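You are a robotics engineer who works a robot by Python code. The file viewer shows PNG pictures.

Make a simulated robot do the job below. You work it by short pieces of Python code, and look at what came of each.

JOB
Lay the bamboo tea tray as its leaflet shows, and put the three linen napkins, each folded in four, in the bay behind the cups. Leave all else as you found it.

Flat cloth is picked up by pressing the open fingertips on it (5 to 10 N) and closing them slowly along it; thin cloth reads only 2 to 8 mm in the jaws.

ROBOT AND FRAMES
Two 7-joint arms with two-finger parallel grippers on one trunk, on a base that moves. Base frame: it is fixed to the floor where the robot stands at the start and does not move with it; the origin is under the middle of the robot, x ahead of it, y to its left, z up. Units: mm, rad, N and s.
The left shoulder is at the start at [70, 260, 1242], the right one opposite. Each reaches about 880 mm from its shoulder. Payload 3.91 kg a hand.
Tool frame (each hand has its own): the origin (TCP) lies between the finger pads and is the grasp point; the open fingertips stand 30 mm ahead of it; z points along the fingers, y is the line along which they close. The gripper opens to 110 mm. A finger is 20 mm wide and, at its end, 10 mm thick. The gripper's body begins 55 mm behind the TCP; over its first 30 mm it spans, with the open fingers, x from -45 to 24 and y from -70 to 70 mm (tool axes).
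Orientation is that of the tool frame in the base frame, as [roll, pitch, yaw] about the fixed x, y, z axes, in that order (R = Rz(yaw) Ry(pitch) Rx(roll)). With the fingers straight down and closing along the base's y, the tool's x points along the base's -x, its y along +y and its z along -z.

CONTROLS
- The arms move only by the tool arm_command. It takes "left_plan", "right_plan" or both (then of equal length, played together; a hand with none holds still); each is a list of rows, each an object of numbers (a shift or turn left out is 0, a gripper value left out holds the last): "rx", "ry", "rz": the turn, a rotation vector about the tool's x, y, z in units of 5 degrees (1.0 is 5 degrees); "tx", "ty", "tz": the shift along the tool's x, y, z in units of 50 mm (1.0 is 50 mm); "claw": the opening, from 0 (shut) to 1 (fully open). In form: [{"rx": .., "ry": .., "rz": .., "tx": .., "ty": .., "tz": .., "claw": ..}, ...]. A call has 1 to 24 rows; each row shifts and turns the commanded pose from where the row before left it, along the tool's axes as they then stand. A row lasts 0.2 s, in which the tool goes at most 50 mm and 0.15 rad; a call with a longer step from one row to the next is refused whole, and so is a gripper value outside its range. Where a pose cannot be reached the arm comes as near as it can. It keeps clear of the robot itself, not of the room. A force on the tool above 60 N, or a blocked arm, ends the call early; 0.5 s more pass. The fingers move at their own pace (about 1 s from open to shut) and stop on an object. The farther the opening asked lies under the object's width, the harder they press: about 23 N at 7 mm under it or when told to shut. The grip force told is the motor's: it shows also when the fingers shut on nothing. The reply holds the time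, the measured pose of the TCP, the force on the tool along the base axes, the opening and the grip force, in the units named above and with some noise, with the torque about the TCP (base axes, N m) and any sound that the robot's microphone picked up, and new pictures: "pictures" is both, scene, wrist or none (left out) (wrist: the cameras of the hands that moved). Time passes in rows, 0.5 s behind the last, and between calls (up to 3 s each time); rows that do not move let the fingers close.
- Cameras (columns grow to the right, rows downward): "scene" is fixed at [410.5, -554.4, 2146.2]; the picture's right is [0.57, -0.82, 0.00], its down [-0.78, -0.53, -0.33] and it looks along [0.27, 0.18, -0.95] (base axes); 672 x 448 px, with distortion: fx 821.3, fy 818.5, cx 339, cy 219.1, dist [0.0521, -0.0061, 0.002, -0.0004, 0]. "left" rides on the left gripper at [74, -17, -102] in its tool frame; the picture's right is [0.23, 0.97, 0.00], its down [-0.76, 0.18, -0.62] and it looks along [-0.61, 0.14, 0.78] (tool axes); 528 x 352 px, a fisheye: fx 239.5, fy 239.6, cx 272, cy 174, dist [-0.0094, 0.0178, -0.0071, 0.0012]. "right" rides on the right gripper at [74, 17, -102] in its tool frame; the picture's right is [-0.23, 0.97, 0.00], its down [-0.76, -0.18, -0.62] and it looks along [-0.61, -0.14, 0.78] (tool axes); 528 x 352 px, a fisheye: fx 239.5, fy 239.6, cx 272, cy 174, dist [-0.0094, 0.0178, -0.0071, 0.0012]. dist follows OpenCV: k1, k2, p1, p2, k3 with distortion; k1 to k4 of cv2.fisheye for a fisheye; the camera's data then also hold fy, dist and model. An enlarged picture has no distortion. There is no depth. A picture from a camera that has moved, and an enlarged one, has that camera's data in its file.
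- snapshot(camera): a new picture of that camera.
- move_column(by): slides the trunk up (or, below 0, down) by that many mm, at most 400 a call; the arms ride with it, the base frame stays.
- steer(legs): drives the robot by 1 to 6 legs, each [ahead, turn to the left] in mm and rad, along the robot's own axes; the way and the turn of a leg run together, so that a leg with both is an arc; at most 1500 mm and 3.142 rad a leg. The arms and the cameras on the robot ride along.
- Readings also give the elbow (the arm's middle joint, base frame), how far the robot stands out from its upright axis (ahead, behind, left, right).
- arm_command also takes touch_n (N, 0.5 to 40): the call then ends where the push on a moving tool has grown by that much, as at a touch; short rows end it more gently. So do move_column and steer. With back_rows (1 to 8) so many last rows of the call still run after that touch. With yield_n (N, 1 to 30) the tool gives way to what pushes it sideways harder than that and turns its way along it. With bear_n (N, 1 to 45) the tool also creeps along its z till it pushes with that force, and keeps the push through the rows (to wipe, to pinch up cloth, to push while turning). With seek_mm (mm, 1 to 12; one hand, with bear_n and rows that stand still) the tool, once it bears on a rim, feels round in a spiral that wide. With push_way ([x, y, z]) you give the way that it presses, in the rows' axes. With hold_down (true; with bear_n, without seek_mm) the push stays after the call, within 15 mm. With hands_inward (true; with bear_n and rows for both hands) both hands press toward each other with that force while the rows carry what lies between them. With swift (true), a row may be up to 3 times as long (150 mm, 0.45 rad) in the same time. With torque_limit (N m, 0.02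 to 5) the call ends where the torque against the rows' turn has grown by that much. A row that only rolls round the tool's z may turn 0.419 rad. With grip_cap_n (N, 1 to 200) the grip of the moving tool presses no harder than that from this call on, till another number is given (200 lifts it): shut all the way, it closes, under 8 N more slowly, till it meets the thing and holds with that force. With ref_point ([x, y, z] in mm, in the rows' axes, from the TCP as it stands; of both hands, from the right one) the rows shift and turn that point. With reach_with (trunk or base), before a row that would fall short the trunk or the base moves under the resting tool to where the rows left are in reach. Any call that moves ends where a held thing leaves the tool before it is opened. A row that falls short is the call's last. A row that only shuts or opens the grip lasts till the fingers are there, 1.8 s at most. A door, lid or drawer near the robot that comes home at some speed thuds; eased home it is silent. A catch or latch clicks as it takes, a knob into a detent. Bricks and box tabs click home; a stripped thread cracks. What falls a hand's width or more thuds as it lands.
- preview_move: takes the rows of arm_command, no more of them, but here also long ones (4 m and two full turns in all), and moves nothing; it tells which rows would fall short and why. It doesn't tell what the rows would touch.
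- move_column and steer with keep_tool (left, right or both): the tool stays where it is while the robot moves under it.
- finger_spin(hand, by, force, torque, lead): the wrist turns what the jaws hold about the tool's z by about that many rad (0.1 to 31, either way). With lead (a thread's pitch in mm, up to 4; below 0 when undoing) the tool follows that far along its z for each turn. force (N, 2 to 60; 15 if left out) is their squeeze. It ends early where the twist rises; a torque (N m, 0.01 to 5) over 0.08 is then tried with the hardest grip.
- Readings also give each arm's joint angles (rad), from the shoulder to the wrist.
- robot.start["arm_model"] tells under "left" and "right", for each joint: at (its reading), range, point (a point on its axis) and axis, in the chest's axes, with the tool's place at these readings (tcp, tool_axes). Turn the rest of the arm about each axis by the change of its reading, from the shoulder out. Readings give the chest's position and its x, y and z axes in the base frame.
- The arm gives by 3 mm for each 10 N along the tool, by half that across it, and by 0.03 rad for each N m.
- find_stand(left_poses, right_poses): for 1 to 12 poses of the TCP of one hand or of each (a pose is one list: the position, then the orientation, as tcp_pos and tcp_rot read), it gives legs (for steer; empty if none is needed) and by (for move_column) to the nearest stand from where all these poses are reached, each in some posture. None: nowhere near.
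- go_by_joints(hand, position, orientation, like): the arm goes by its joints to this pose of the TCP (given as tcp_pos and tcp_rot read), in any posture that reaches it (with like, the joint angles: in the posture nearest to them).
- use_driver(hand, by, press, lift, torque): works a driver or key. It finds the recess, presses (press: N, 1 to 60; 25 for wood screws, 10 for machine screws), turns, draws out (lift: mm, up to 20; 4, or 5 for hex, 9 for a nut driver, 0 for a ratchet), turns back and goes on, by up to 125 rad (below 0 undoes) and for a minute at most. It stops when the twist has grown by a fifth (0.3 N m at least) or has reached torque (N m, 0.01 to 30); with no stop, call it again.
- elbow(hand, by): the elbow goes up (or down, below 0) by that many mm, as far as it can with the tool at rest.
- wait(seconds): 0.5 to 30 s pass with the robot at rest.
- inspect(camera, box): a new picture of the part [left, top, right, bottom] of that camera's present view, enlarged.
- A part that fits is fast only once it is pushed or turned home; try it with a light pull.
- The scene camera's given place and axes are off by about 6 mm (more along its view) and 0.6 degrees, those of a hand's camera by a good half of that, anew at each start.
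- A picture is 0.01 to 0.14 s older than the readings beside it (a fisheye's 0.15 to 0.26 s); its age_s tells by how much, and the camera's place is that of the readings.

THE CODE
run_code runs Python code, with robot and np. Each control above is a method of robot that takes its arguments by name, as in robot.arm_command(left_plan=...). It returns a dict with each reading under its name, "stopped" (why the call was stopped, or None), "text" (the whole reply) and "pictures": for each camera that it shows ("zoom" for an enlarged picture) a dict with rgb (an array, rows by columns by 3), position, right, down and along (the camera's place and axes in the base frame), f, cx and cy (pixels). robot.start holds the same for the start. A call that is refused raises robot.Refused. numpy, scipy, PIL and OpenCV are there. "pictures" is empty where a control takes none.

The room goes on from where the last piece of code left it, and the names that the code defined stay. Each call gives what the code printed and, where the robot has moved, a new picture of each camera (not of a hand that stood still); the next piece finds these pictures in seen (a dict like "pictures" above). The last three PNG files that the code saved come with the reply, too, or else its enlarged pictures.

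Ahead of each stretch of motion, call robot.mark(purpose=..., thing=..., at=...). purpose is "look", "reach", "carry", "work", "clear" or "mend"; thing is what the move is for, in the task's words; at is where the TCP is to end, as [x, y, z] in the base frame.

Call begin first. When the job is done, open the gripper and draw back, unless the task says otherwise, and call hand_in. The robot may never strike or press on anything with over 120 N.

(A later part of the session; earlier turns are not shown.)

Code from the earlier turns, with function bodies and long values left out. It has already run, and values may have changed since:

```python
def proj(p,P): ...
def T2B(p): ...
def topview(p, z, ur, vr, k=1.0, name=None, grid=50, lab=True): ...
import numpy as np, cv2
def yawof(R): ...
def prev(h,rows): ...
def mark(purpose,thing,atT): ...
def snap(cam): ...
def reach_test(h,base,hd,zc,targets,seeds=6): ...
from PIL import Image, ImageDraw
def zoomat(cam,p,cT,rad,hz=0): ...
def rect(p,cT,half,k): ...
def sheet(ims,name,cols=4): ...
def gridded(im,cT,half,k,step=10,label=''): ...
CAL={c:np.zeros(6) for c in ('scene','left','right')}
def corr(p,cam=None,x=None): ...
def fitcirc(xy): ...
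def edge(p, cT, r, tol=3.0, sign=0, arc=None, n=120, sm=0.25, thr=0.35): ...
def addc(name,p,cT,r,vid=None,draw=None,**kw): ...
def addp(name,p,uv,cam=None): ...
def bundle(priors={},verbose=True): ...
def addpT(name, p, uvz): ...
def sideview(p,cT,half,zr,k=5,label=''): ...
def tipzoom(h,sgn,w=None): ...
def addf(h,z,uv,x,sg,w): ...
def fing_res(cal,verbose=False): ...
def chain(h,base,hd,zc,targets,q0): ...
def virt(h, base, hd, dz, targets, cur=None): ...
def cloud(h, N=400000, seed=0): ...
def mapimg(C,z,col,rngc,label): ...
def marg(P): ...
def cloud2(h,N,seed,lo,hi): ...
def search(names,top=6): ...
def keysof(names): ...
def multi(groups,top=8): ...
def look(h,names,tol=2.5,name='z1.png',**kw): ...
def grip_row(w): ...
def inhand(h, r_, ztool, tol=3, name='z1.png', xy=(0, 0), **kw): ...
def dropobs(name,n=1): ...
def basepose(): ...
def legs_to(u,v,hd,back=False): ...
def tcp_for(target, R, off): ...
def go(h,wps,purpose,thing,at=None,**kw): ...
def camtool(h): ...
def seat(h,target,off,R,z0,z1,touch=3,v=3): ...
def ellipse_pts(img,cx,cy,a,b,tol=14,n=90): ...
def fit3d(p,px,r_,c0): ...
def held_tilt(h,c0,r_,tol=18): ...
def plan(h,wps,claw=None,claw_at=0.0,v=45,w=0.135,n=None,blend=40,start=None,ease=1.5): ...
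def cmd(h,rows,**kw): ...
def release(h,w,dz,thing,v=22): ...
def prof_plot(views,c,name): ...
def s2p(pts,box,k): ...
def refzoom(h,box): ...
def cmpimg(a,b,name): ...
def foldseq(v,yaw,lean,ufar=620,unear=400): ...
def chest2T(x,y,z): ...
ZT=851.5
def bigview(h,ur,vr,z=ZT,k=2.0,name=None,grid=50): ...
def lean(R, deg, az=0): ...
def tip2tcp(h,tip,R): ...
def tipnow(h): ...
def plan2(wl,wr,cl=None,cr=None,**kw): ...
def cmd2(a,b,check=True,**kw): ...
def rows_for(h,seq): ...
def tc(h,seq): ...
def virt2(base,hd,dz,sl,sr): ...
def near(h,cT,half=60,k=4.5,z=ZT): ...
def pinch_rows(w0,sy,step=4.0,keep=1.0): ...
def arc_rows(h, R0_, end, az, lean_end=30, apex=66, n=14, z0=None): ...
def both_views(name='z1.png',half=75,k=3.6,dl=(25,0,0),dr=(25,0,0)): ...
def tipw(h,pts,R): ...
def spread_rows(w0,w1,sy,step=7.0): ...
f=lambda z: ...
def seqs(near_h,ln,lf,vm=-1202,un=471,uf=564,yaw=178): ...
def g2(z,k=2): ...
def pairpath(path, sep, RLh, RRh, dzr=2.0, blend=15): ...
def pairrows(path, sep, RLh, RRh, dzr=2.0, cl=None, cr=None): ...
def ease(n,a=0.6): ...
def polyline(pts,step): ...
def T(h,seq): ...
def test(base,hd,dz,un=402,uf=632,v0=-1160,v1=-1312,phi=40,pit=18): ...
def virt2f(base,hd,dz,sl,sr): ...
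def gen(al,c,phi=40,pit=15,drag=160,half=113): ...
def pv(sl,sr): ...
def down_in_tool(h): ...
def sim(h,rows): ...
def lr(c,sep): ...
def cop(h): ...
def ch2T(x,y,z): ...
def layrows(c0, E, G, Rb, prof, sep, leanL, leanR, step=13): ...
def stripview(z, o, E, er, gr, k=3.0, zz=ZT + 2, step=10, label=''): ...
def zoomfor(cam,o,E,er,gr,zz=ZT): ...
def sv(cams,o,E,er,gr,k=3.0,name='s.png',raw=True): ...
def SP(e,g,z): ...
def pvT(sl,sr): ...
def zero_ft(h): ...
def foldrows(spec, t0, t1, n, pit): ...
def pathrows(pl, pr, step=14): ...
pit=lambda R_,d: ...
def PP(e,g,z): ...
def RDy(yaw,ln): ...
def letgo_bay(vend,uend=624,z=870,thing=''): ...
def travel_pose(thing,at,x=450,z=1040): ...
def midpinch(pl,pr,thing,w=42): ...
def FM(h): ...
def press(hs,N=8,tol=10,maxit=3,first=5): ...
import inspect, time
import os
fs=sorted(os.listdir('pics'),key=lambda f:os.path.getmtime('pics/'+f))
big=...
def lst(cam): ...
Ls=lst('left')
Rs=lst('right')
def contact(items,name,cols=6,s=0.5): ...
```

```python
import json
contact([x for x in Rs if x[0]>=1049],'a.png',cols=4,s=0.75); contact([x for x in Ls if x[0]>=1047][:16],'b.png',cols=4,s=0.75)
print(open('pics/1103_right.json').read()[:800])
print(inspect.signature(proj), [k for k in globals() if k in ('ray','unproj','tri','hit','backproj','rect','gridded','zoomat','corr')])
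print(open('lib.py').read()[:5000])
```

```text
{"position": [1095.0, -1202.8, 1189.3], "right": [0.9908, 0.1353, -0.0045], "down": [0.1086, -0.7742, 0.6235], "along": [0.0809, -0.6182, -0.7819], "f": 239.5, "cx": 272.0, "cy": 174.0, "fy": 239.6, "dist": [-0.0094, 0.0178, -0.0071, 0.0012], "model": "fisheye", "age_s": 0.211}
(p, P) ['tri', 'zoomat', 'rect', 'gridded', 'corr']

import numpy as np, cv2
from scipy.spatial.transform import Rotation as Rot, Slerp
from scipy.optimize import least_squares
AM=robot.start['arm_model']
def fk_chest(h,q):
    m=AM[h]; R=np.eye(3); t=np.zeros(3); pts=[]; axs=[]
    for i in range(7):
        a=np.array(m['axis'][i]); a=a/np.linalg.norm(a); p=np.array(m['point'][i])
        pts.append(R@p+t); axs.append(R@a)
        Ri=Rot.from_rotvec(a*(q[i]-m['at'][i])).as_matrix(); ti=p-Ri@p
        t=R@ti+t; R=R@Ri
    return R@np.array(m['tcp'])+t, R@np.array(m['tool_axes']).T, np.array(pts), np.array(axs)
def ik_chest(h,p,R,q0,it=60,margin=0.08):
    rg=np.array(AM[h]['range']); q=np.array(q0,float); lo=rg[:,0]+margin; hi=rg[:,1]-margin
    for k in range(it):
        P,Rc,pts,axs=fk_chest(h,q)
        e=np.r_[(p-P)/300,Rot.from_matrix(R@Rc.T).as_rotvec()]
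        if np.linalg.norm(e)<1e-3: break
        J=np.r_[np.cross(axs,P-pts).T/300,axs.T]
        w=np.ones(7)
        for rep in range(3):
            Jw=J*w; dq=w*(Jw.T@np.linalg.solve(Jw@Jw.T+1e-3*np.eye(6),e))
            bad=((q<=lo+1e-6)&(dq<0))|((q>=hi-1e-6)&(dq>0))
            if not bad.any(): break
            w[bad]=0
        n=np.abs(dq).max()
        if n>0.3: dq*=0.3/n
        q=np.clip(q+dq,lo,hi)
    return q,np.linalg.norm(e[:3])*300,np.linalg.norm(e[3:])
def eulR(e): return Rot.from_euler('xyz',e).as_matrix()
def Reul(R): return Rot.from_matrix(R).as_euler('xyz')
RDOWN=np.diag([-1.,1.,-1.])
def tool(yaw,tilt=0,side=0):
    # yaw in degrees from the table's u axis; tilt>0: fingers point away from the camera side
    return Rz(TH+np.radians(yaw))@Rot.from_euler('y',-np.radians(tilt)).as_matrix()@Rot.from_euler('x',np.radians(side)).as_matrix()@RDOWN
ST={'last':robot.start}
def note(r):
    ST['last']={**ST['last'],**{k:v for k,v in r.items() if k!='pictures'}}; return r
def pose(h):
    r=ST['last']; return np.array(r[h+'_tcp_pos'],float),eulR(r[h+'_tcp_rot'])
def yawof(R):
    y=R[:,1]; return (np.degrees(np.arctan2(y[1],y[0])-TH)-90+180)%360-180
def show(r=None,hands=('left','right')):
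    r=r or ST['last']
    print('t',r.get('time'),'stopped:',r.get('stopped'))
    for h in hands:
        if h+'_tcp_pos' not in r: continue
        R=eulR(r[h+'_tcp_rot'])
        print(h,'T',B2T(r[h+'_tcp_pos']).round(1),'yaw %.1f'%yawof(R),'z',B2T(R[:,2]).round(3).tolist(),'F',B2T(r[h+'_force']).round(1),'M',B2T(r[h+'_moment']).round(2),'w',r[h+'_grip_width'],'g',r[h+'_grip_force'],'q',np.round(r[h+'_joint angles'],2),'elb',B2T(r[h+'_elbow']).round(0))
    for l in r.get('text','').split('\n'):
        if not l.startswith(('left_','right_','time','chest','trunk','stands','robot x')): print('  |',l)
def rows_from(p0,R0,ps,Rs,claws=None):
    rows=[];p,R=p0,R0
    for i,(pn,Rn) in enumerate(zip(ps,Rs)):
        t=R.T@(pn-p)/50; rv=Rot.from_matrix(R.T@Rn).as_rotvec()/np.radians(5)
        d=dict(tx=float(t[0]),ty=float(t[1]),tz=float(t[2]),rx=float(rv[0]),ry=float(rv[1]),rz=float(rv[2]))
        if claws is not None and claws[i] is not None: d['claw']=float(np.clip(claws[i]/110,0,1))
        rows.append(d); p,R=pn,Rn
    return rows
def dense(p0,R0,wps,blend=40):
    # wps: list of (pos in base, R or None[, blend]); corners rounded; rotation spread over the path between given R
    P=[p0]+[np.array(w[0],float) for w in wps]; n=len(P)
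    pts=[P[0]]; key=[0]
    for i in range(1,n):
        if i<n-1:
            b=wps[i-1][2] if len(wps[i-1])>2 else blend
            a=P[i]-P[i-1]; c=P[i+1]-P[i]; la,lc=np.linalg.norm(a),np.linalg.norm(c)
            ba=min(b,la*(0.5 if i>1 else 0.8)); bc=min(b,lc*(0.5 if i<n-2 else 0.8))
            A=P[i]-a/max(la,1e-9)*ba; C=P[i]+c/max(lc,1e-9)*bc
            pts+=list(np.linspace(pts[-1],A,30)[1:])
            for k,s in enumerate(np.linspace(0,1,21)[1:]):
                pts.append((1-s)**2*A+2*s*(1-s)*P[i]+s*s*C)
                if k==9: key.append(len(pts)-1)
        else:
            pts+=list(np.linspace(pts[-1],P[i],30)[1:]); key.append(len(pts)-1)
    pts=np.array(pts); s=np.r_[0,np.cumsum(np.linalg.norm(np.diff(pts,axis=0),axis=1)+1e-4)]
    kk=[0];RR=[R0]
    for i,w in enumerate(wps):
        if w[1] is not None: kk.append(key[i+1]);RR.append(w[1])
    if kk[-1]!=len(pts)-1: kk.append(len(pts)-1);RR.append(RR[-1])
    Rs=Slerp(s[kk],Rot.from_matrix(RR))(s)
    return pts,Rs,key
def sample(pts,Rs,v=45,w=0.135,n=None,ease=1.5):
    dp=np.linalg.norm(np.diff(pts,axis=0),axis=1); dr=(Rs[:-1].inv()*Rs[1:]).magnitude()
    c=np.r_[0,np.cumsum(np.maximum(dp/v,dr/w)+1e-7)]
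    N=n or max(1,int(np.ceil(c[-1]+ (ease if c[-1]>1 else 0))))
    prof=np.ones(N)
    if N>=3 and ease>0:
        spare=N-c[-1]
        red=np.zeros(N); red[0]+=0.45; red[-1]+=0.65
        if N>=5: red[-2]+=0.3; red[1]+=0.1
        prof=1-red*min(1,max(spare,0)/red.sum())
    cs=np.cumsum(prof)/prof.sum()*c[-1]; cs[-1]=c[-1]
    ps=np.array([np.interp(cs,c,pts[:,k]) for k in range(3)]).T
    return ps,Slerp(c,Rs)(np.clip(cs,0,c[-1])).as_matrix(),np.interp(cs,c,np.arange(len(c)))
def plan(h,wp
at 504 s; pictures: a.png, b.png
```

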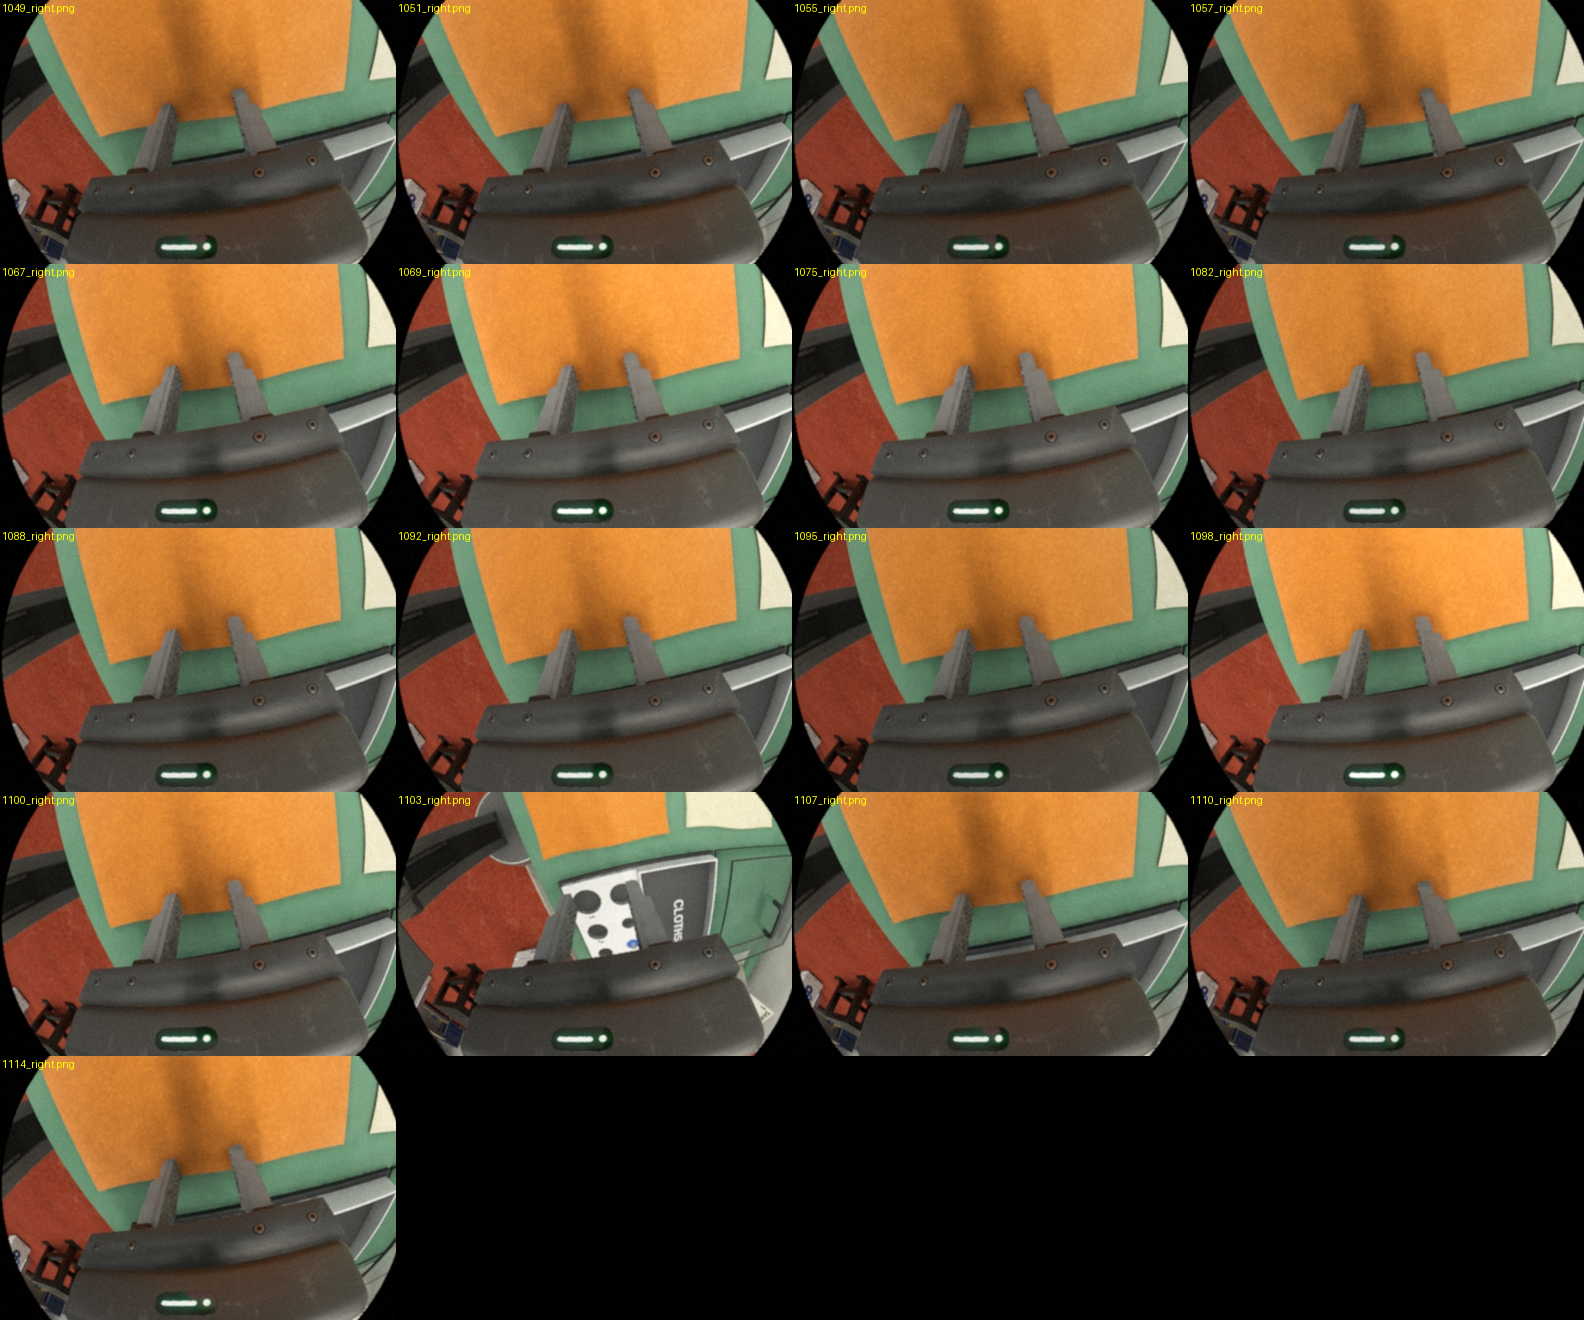

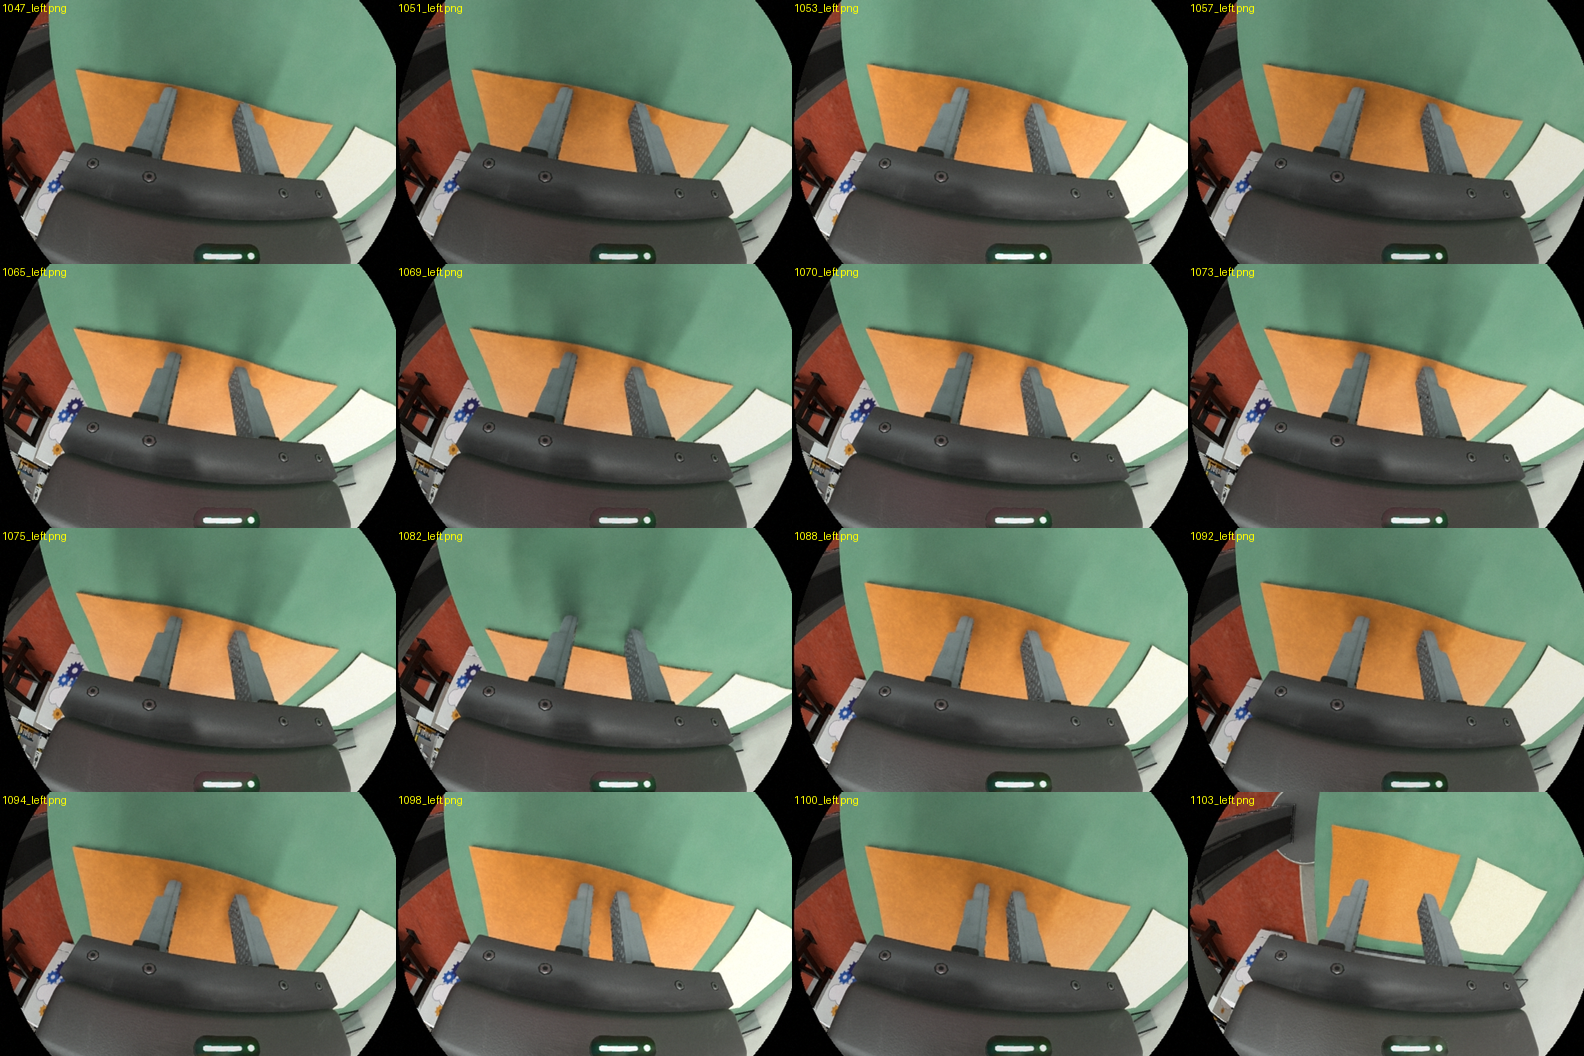

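```python
def load(n):
    d=json.load(open(f'pics/{n}.json')); d['rgb']=np.array(Image.open(f'pics/{n}.png').convert('RGB'))
    for k in ('position','right','down','along'): d[k]=np.array(d[k])
    d['cam']=n.split('_')[1]; return d
def ovl(n,lines,box,name,k=5):
    d=corr(load(n)); I=Image.fromarray(d['rgb']).crop(box).resize(((box[2]-box[0])*k,(box[3]-box[1])*k),Image.BICUBIC); dr=ImageDraw.Draw(I)
    for P,Q,col in lines:
        q=(proj(d,T2B(np.linspace(P,Q,20)))+0.5-np.array(box[:2]))*k; dr.line([tuple(x) for x in q],fill=col)
    I.save(name); return I
L=[]
for z,col in ((852,'red'),(900,'yellow'),(950,'blue')):
    L+=[((750,-1665,z),(1050,-1665,z),col),((750,-1665,z),(750,-1900,z),col)]
ovl('1103_right',L,(330,20,528,240),'a.png'); ovl('1103_left',L,(300,130,500,280),'b.png'); ovl('430_right',L,(0,0,200,200),'c.png')
```

```text
at 504 s; pictures: a.png, b.png, c.png
```

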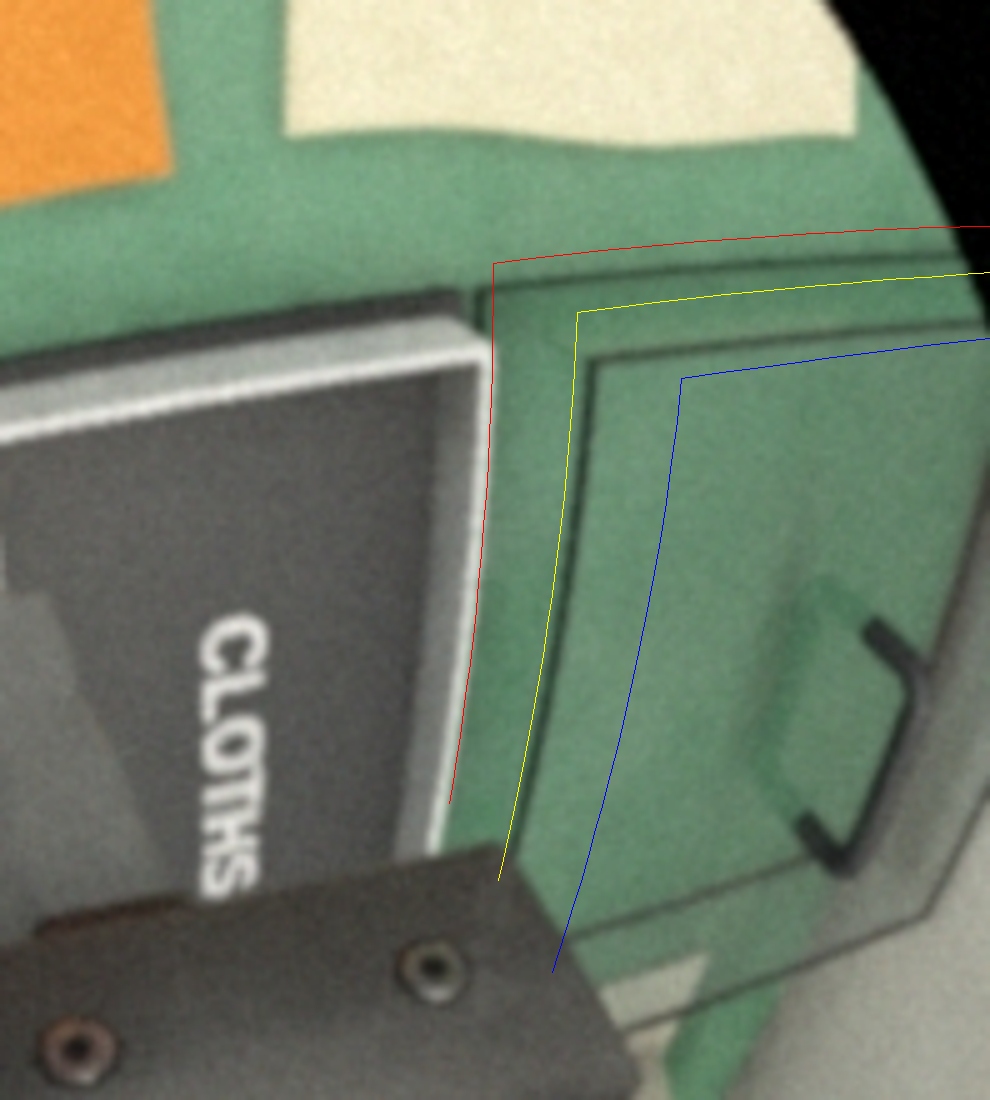

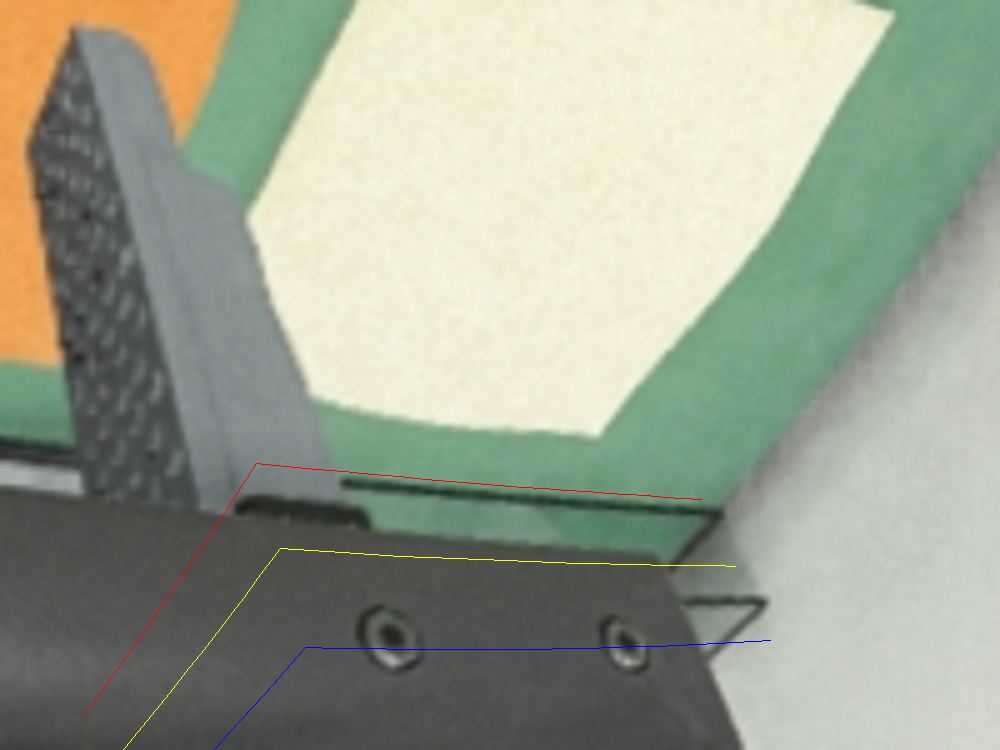

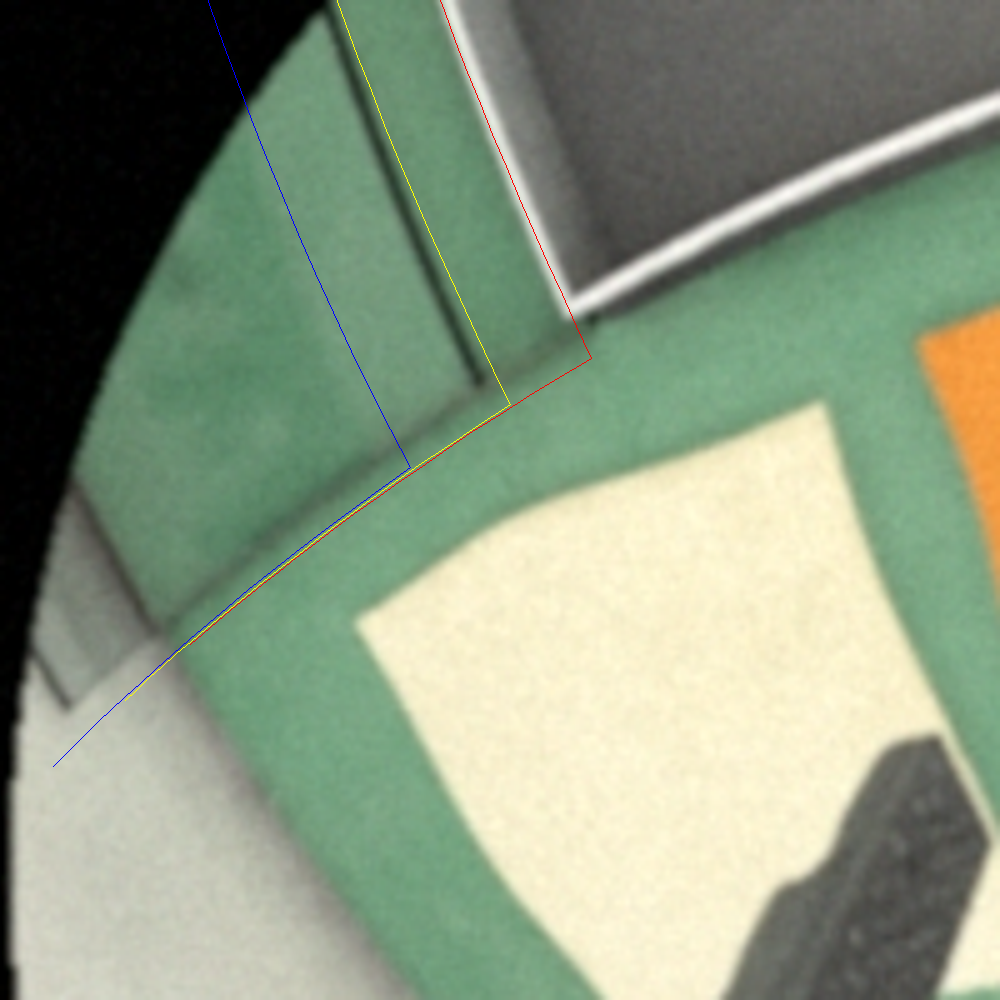

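```python
z=robot.inspect(camera='scene',box=[440,215,570,355])['pictures']['zoom']; Image.fromarray(z['rgb']).resize((z['rgb'].shape[1]*2,z['rgb'].shape[0]*2),Image.LANCZOS).save('a.png'); print(z['rgb'].shape)
z=robot.inspect(camera='scene',box=[130,0,260,95])['pictures']['zoom']; Image.fromarray(z['rgb']).resize((z['rgb'].shape[1]*2,z['rgb'].shape[0]*2),Image.LANCZOS).save('b.png')
z=robot.inspect(camera='scene',box=[320,160,420,260])['pictures']['zoom']; Image.fromarray(z['rgb']).resize((z['rgb'].shape[1]*2,z['rgb'].shape[0]*2),Image.LANCZOS).save('c.png')
```

```text
(448, 672, 3)
at 504 s; pictures: a.png, b.png, c.png
```

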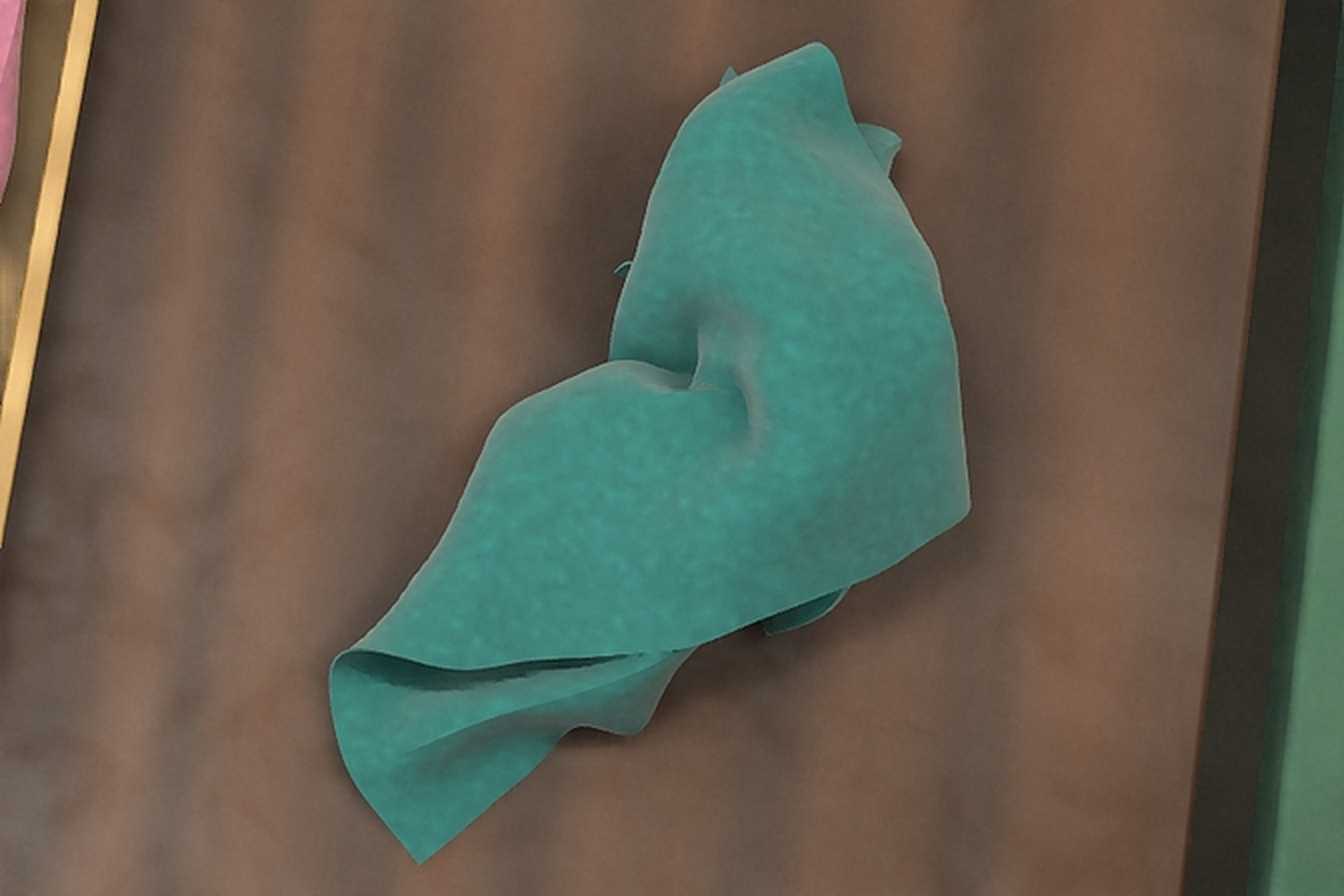

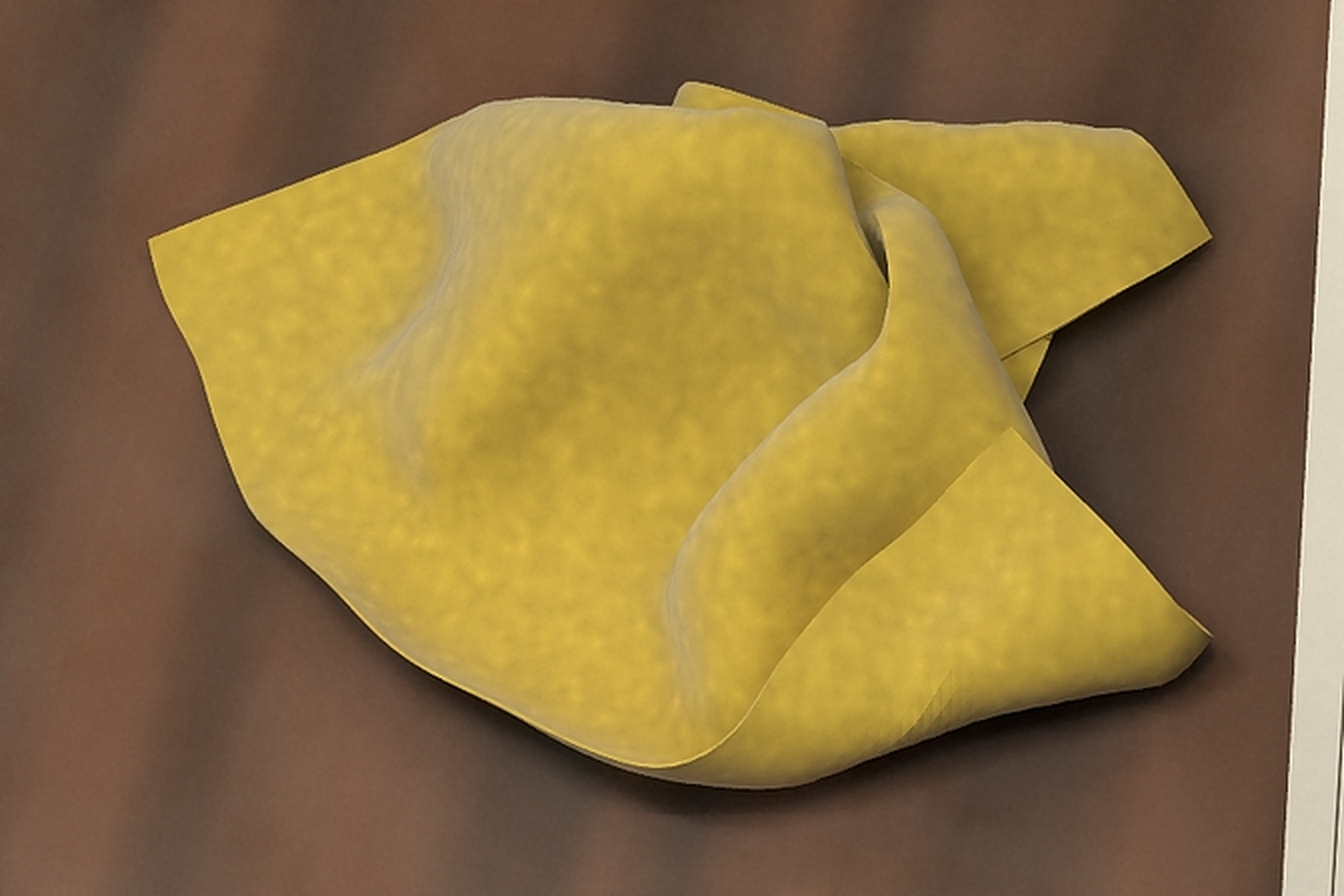

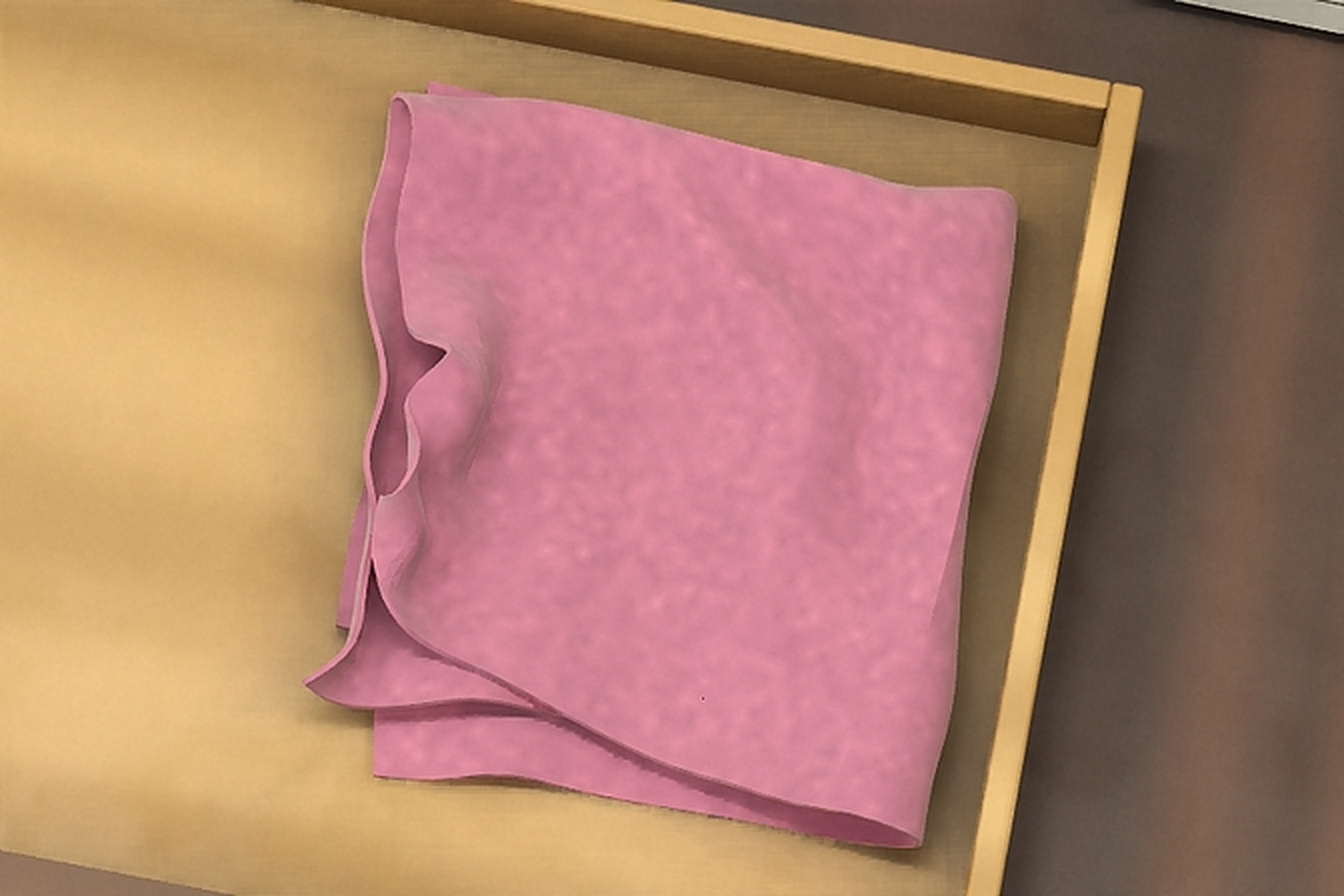

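```python
Zs=lst('zoom'); print(len(Zs))
def contactz(items,name,cols=8,w=200):
    I=Image.new('RGB',(cols*w,((len(items)+cols-1)//cols)*int(w*0.8))); d=ImageDraw.Draw(I)
    for k,(i,f) in enumerate(items):
        im=Image.open('pics/'+f).convert('RGB'); im.thumbnail((w,int(w*0.8))); xy=((k%cols)*w,(k//cols)*int(w*0.8)); I.paste(im,xy); d.text((xy[0]+2,xy[1]+2),str(i),fill=(255,255,0))
    I.save(name)
contactz([x for x in Zs if x[0]<=100][:64],'a.png'); contactz([x for x in Zs if 400<=x[0]<=490][:64],'b.png')
I=Image.new('RGB',(1500,700))
for k,(n,box) in enumerate([('082_left',(0,90,150,260)),('094_left',(0,100,150,280)),('229_left',(0,100,130,250))]):
    I.paste(Image.open(f'pics/{n}.png').convert('RGB').crop(box).resize((500,int(500*(box[3]-box[1])/(box[2]-box[0]))),Image.BICUBIC),(k*500,0))
I.save('c.png')
```

```text
298
at 504 s; pictures: a.png, b.png, c.png
```

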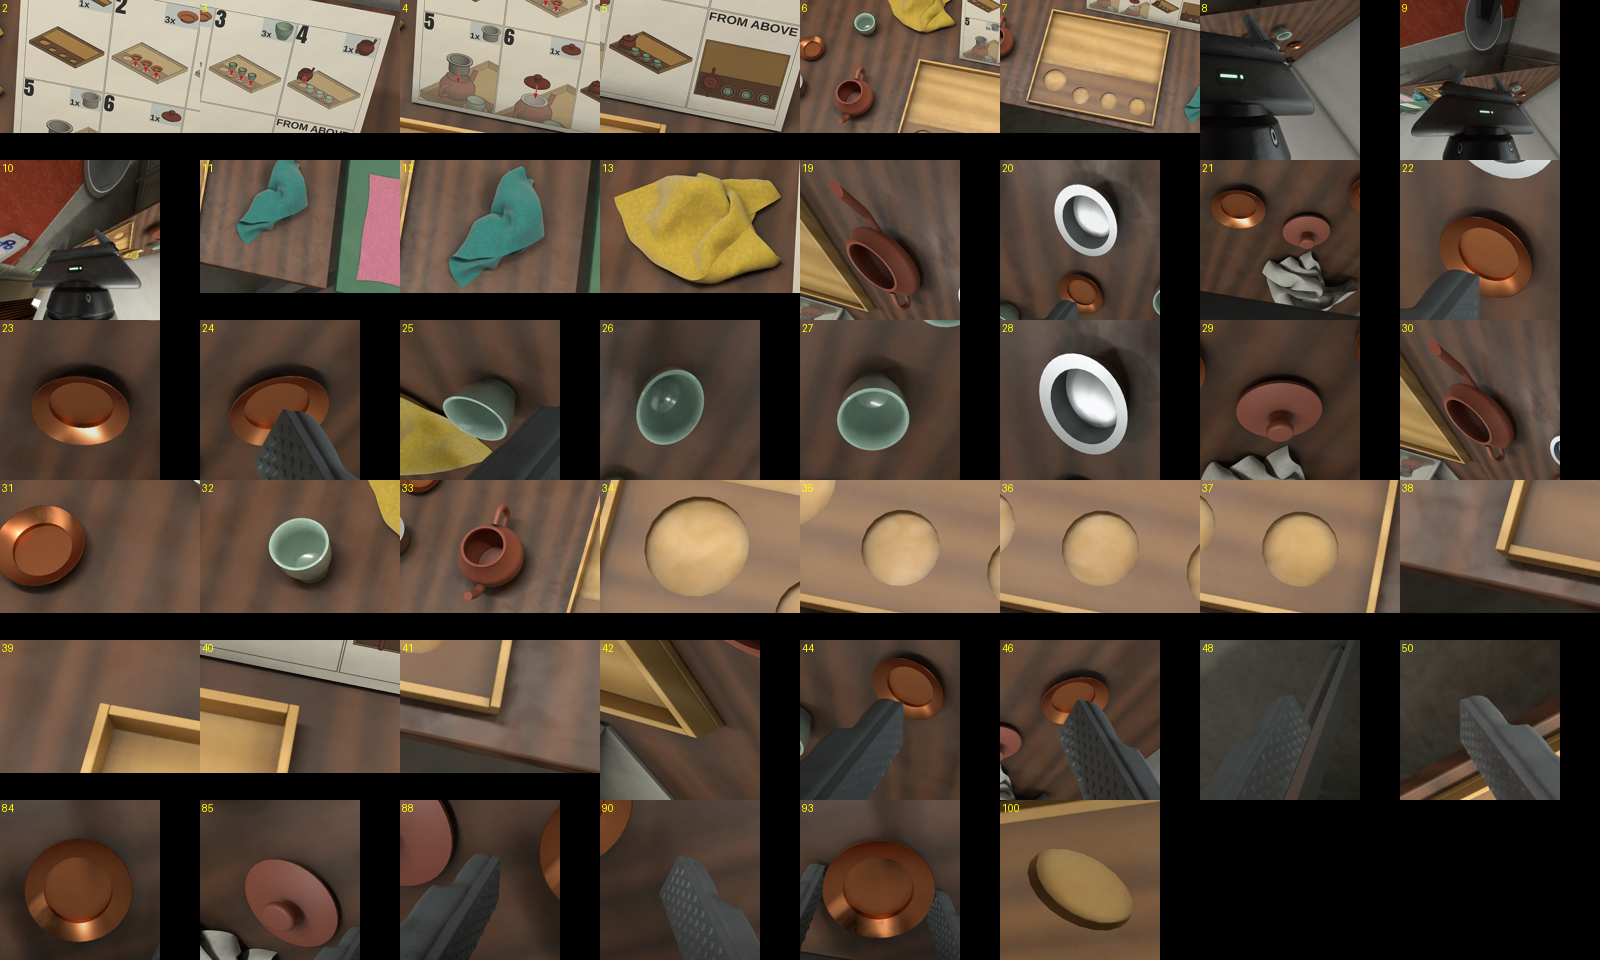

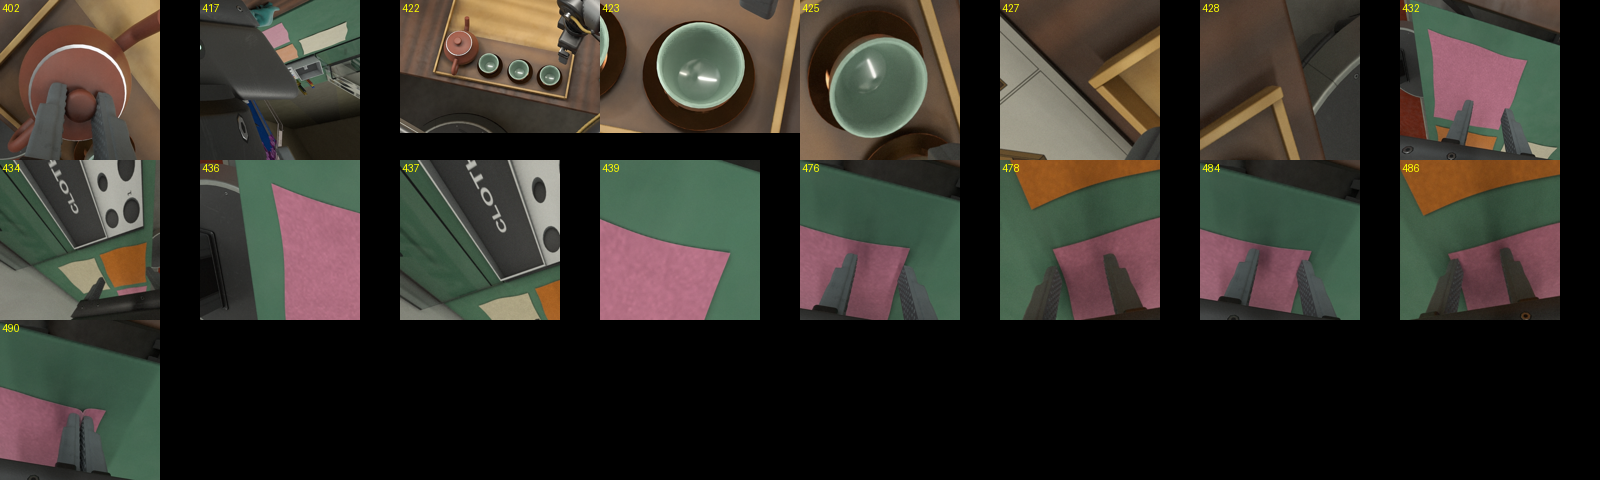

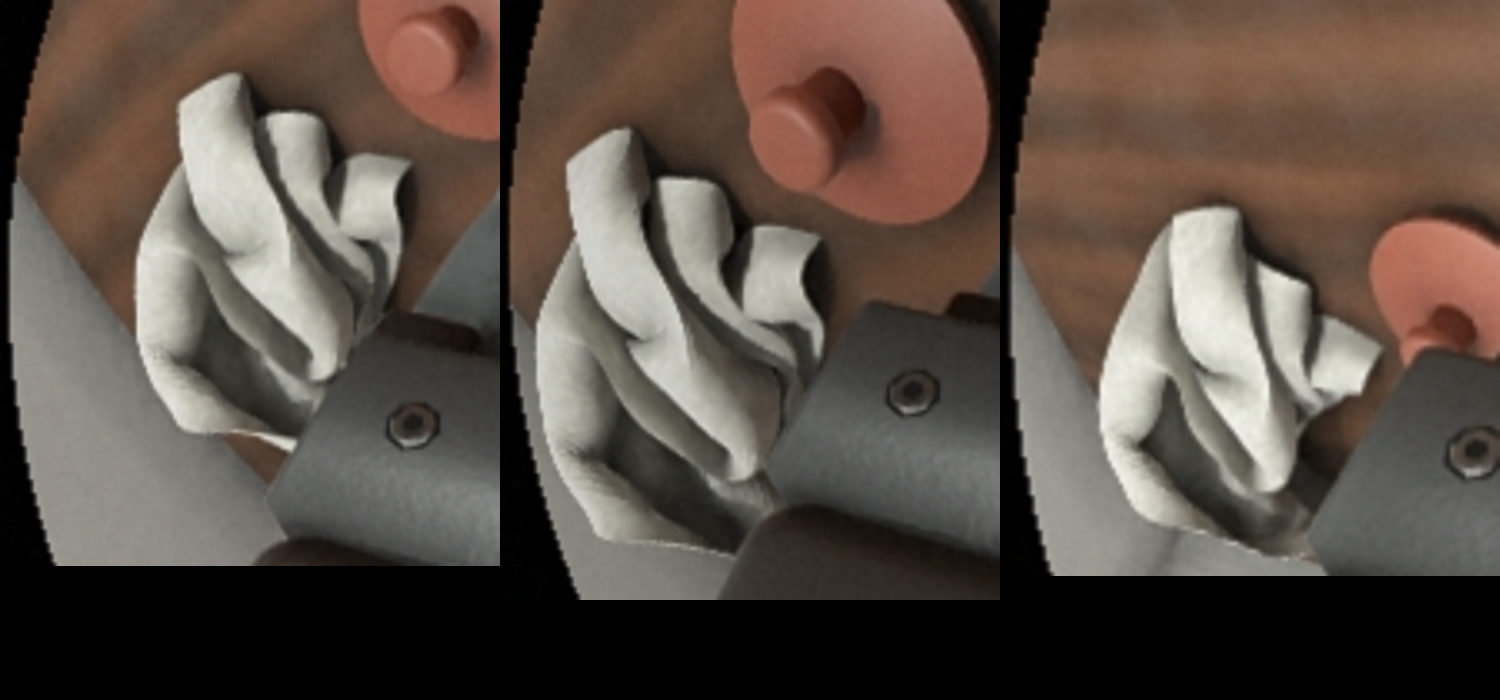

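```python
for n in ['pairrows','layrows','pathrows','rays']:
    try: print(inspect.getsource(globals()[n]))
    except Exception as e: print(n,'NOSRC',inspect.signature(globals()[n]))
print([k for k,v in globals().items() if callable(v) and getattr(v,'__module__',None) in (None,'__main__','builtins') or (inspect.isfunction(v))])
print(CAL)
sc=dict(snap('scene'),cam='scene')
zs=dict(robot.inspect(camera='scene',box=[400,150,640,420])['pictures']['zoom'],cam='scene')
topview(corr(zs),ZT+5,(380,800),(-1060,-680),k=2.4,name='a.png',grid=20)
I=Image.new('RGB',(1600,1000))
for k,(n,box) in enumerate([('208_left',(0,40,150,250)),('222_left',(0,40,150,250)),('415_right',(250,50,400,200)),('264_right',(250,50,400,200))]):
    I.paste(Image.open(f'pics/{n}.png').convert('RGB').crop(box).resize((400,int(400*(box[3]-box[1])/(box[2]-box[0]))),Image.BICUBIC),(k*400,0))
I.crop((0,0,1600,560)).save('b.png')
```

```text
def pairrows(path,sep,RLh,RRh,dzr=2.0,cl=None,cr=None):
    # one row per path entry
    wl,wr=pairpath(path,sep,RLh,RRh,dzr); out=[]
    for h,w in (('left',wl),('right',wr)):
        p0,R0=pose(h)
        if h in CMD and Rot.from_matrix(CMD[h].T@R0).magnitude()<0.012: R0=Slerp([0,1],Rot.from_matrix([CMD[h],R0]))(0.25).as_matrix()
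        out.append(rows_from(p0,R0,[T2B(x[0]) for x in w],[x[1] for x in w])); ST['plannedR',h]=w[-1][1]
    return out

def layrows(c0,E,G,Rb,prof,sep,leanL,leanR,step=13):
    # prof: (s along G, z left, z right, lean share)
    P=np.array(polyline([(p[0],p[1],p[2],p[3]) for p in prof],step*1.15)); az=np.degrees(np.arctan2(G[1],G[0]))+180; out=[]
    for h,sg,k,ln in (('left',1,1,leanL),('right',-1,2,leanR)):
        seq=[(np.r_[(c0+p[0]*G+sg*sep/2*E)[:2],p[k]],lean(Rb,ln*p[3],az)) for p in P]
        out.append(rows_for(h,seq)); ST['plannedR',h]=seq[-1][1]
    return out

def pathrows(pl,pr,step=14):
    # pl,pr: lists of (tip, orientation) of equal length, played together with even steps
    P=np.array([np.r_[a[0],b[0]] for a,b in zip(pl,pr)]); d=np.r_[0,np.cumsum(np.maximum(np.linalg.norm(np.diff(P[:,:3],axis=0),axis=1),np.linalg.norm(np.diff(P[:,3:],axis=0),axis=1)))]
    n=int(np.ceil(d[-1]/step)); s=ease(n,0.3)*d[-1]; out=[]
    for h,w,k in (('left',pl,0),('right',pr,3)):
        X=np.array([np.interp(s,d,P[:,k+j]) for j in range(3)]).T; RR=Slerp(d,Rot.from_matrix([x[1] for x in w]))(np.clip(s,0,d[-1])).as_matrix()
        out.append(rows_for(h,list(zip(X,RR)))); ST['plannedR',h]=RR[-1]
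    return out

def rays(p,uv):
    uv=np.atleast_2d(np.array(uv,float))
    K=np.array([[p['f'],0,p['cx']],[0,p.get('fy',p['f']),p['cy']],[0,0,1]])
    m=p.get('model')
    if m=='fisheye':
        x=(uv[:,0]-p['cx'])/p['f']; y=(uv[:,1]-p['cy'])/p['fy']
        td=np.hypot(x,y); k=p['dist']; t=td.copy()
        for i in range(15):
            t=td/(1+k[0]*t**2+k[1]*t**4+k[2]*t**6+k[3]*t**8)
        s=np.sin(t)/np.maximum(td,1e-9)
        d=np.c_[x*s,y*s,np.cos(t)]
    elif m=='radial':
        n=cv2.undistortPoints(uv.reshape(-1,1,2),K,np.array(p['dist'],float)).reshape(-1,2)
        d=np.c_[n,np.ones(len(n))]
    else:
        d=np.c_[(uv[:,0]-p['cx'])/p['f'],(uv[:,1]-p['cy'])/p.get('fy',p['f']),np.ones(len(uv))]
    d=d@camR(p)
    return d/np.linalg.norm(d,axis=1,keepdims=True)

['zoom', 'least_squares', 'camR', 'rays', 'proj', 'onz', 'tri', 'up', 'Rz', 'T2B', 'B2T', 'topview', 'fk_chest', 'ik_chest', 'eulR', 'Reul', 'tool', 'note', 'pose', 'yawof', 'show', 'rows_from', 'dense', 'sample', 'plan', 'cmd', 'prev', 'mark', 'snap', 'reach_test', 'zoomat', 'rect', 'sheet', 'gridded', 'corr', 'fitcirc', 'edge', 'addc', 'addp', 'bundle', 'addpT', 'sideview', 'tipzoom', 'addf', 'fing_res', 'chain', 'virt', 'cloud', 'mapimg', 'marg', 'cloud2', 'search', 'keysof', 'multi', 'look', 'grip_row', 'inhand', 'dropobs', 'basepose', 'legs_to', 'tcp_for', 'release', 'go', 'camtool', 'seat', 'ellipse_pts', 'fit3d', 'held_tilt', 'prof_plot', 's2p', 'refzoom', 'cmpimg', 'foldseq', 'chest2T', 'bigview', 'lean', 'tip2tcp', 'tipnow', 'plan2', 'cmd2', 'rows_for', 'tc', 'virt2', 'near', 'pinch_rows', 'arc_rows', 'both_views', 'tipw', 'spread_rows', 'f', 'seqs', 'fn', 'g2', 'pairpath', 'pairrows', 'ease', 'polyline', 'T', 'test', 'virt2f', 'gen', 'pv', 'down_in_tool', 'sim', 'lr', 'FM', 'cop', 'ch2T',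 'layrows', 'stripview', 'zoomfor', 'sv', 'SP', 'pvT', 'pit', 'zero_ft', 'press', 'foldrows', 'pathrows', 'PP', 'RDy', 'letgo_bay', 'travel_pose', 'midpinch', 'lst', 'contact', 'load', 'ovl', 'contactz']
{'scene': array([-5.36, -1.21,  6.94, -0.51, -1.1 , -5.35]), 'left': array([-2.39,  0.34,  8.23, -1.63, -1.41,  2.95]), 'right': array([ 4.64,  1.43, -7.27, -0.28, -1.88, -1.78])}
at 504 s; pictures: a.png, b.png
```

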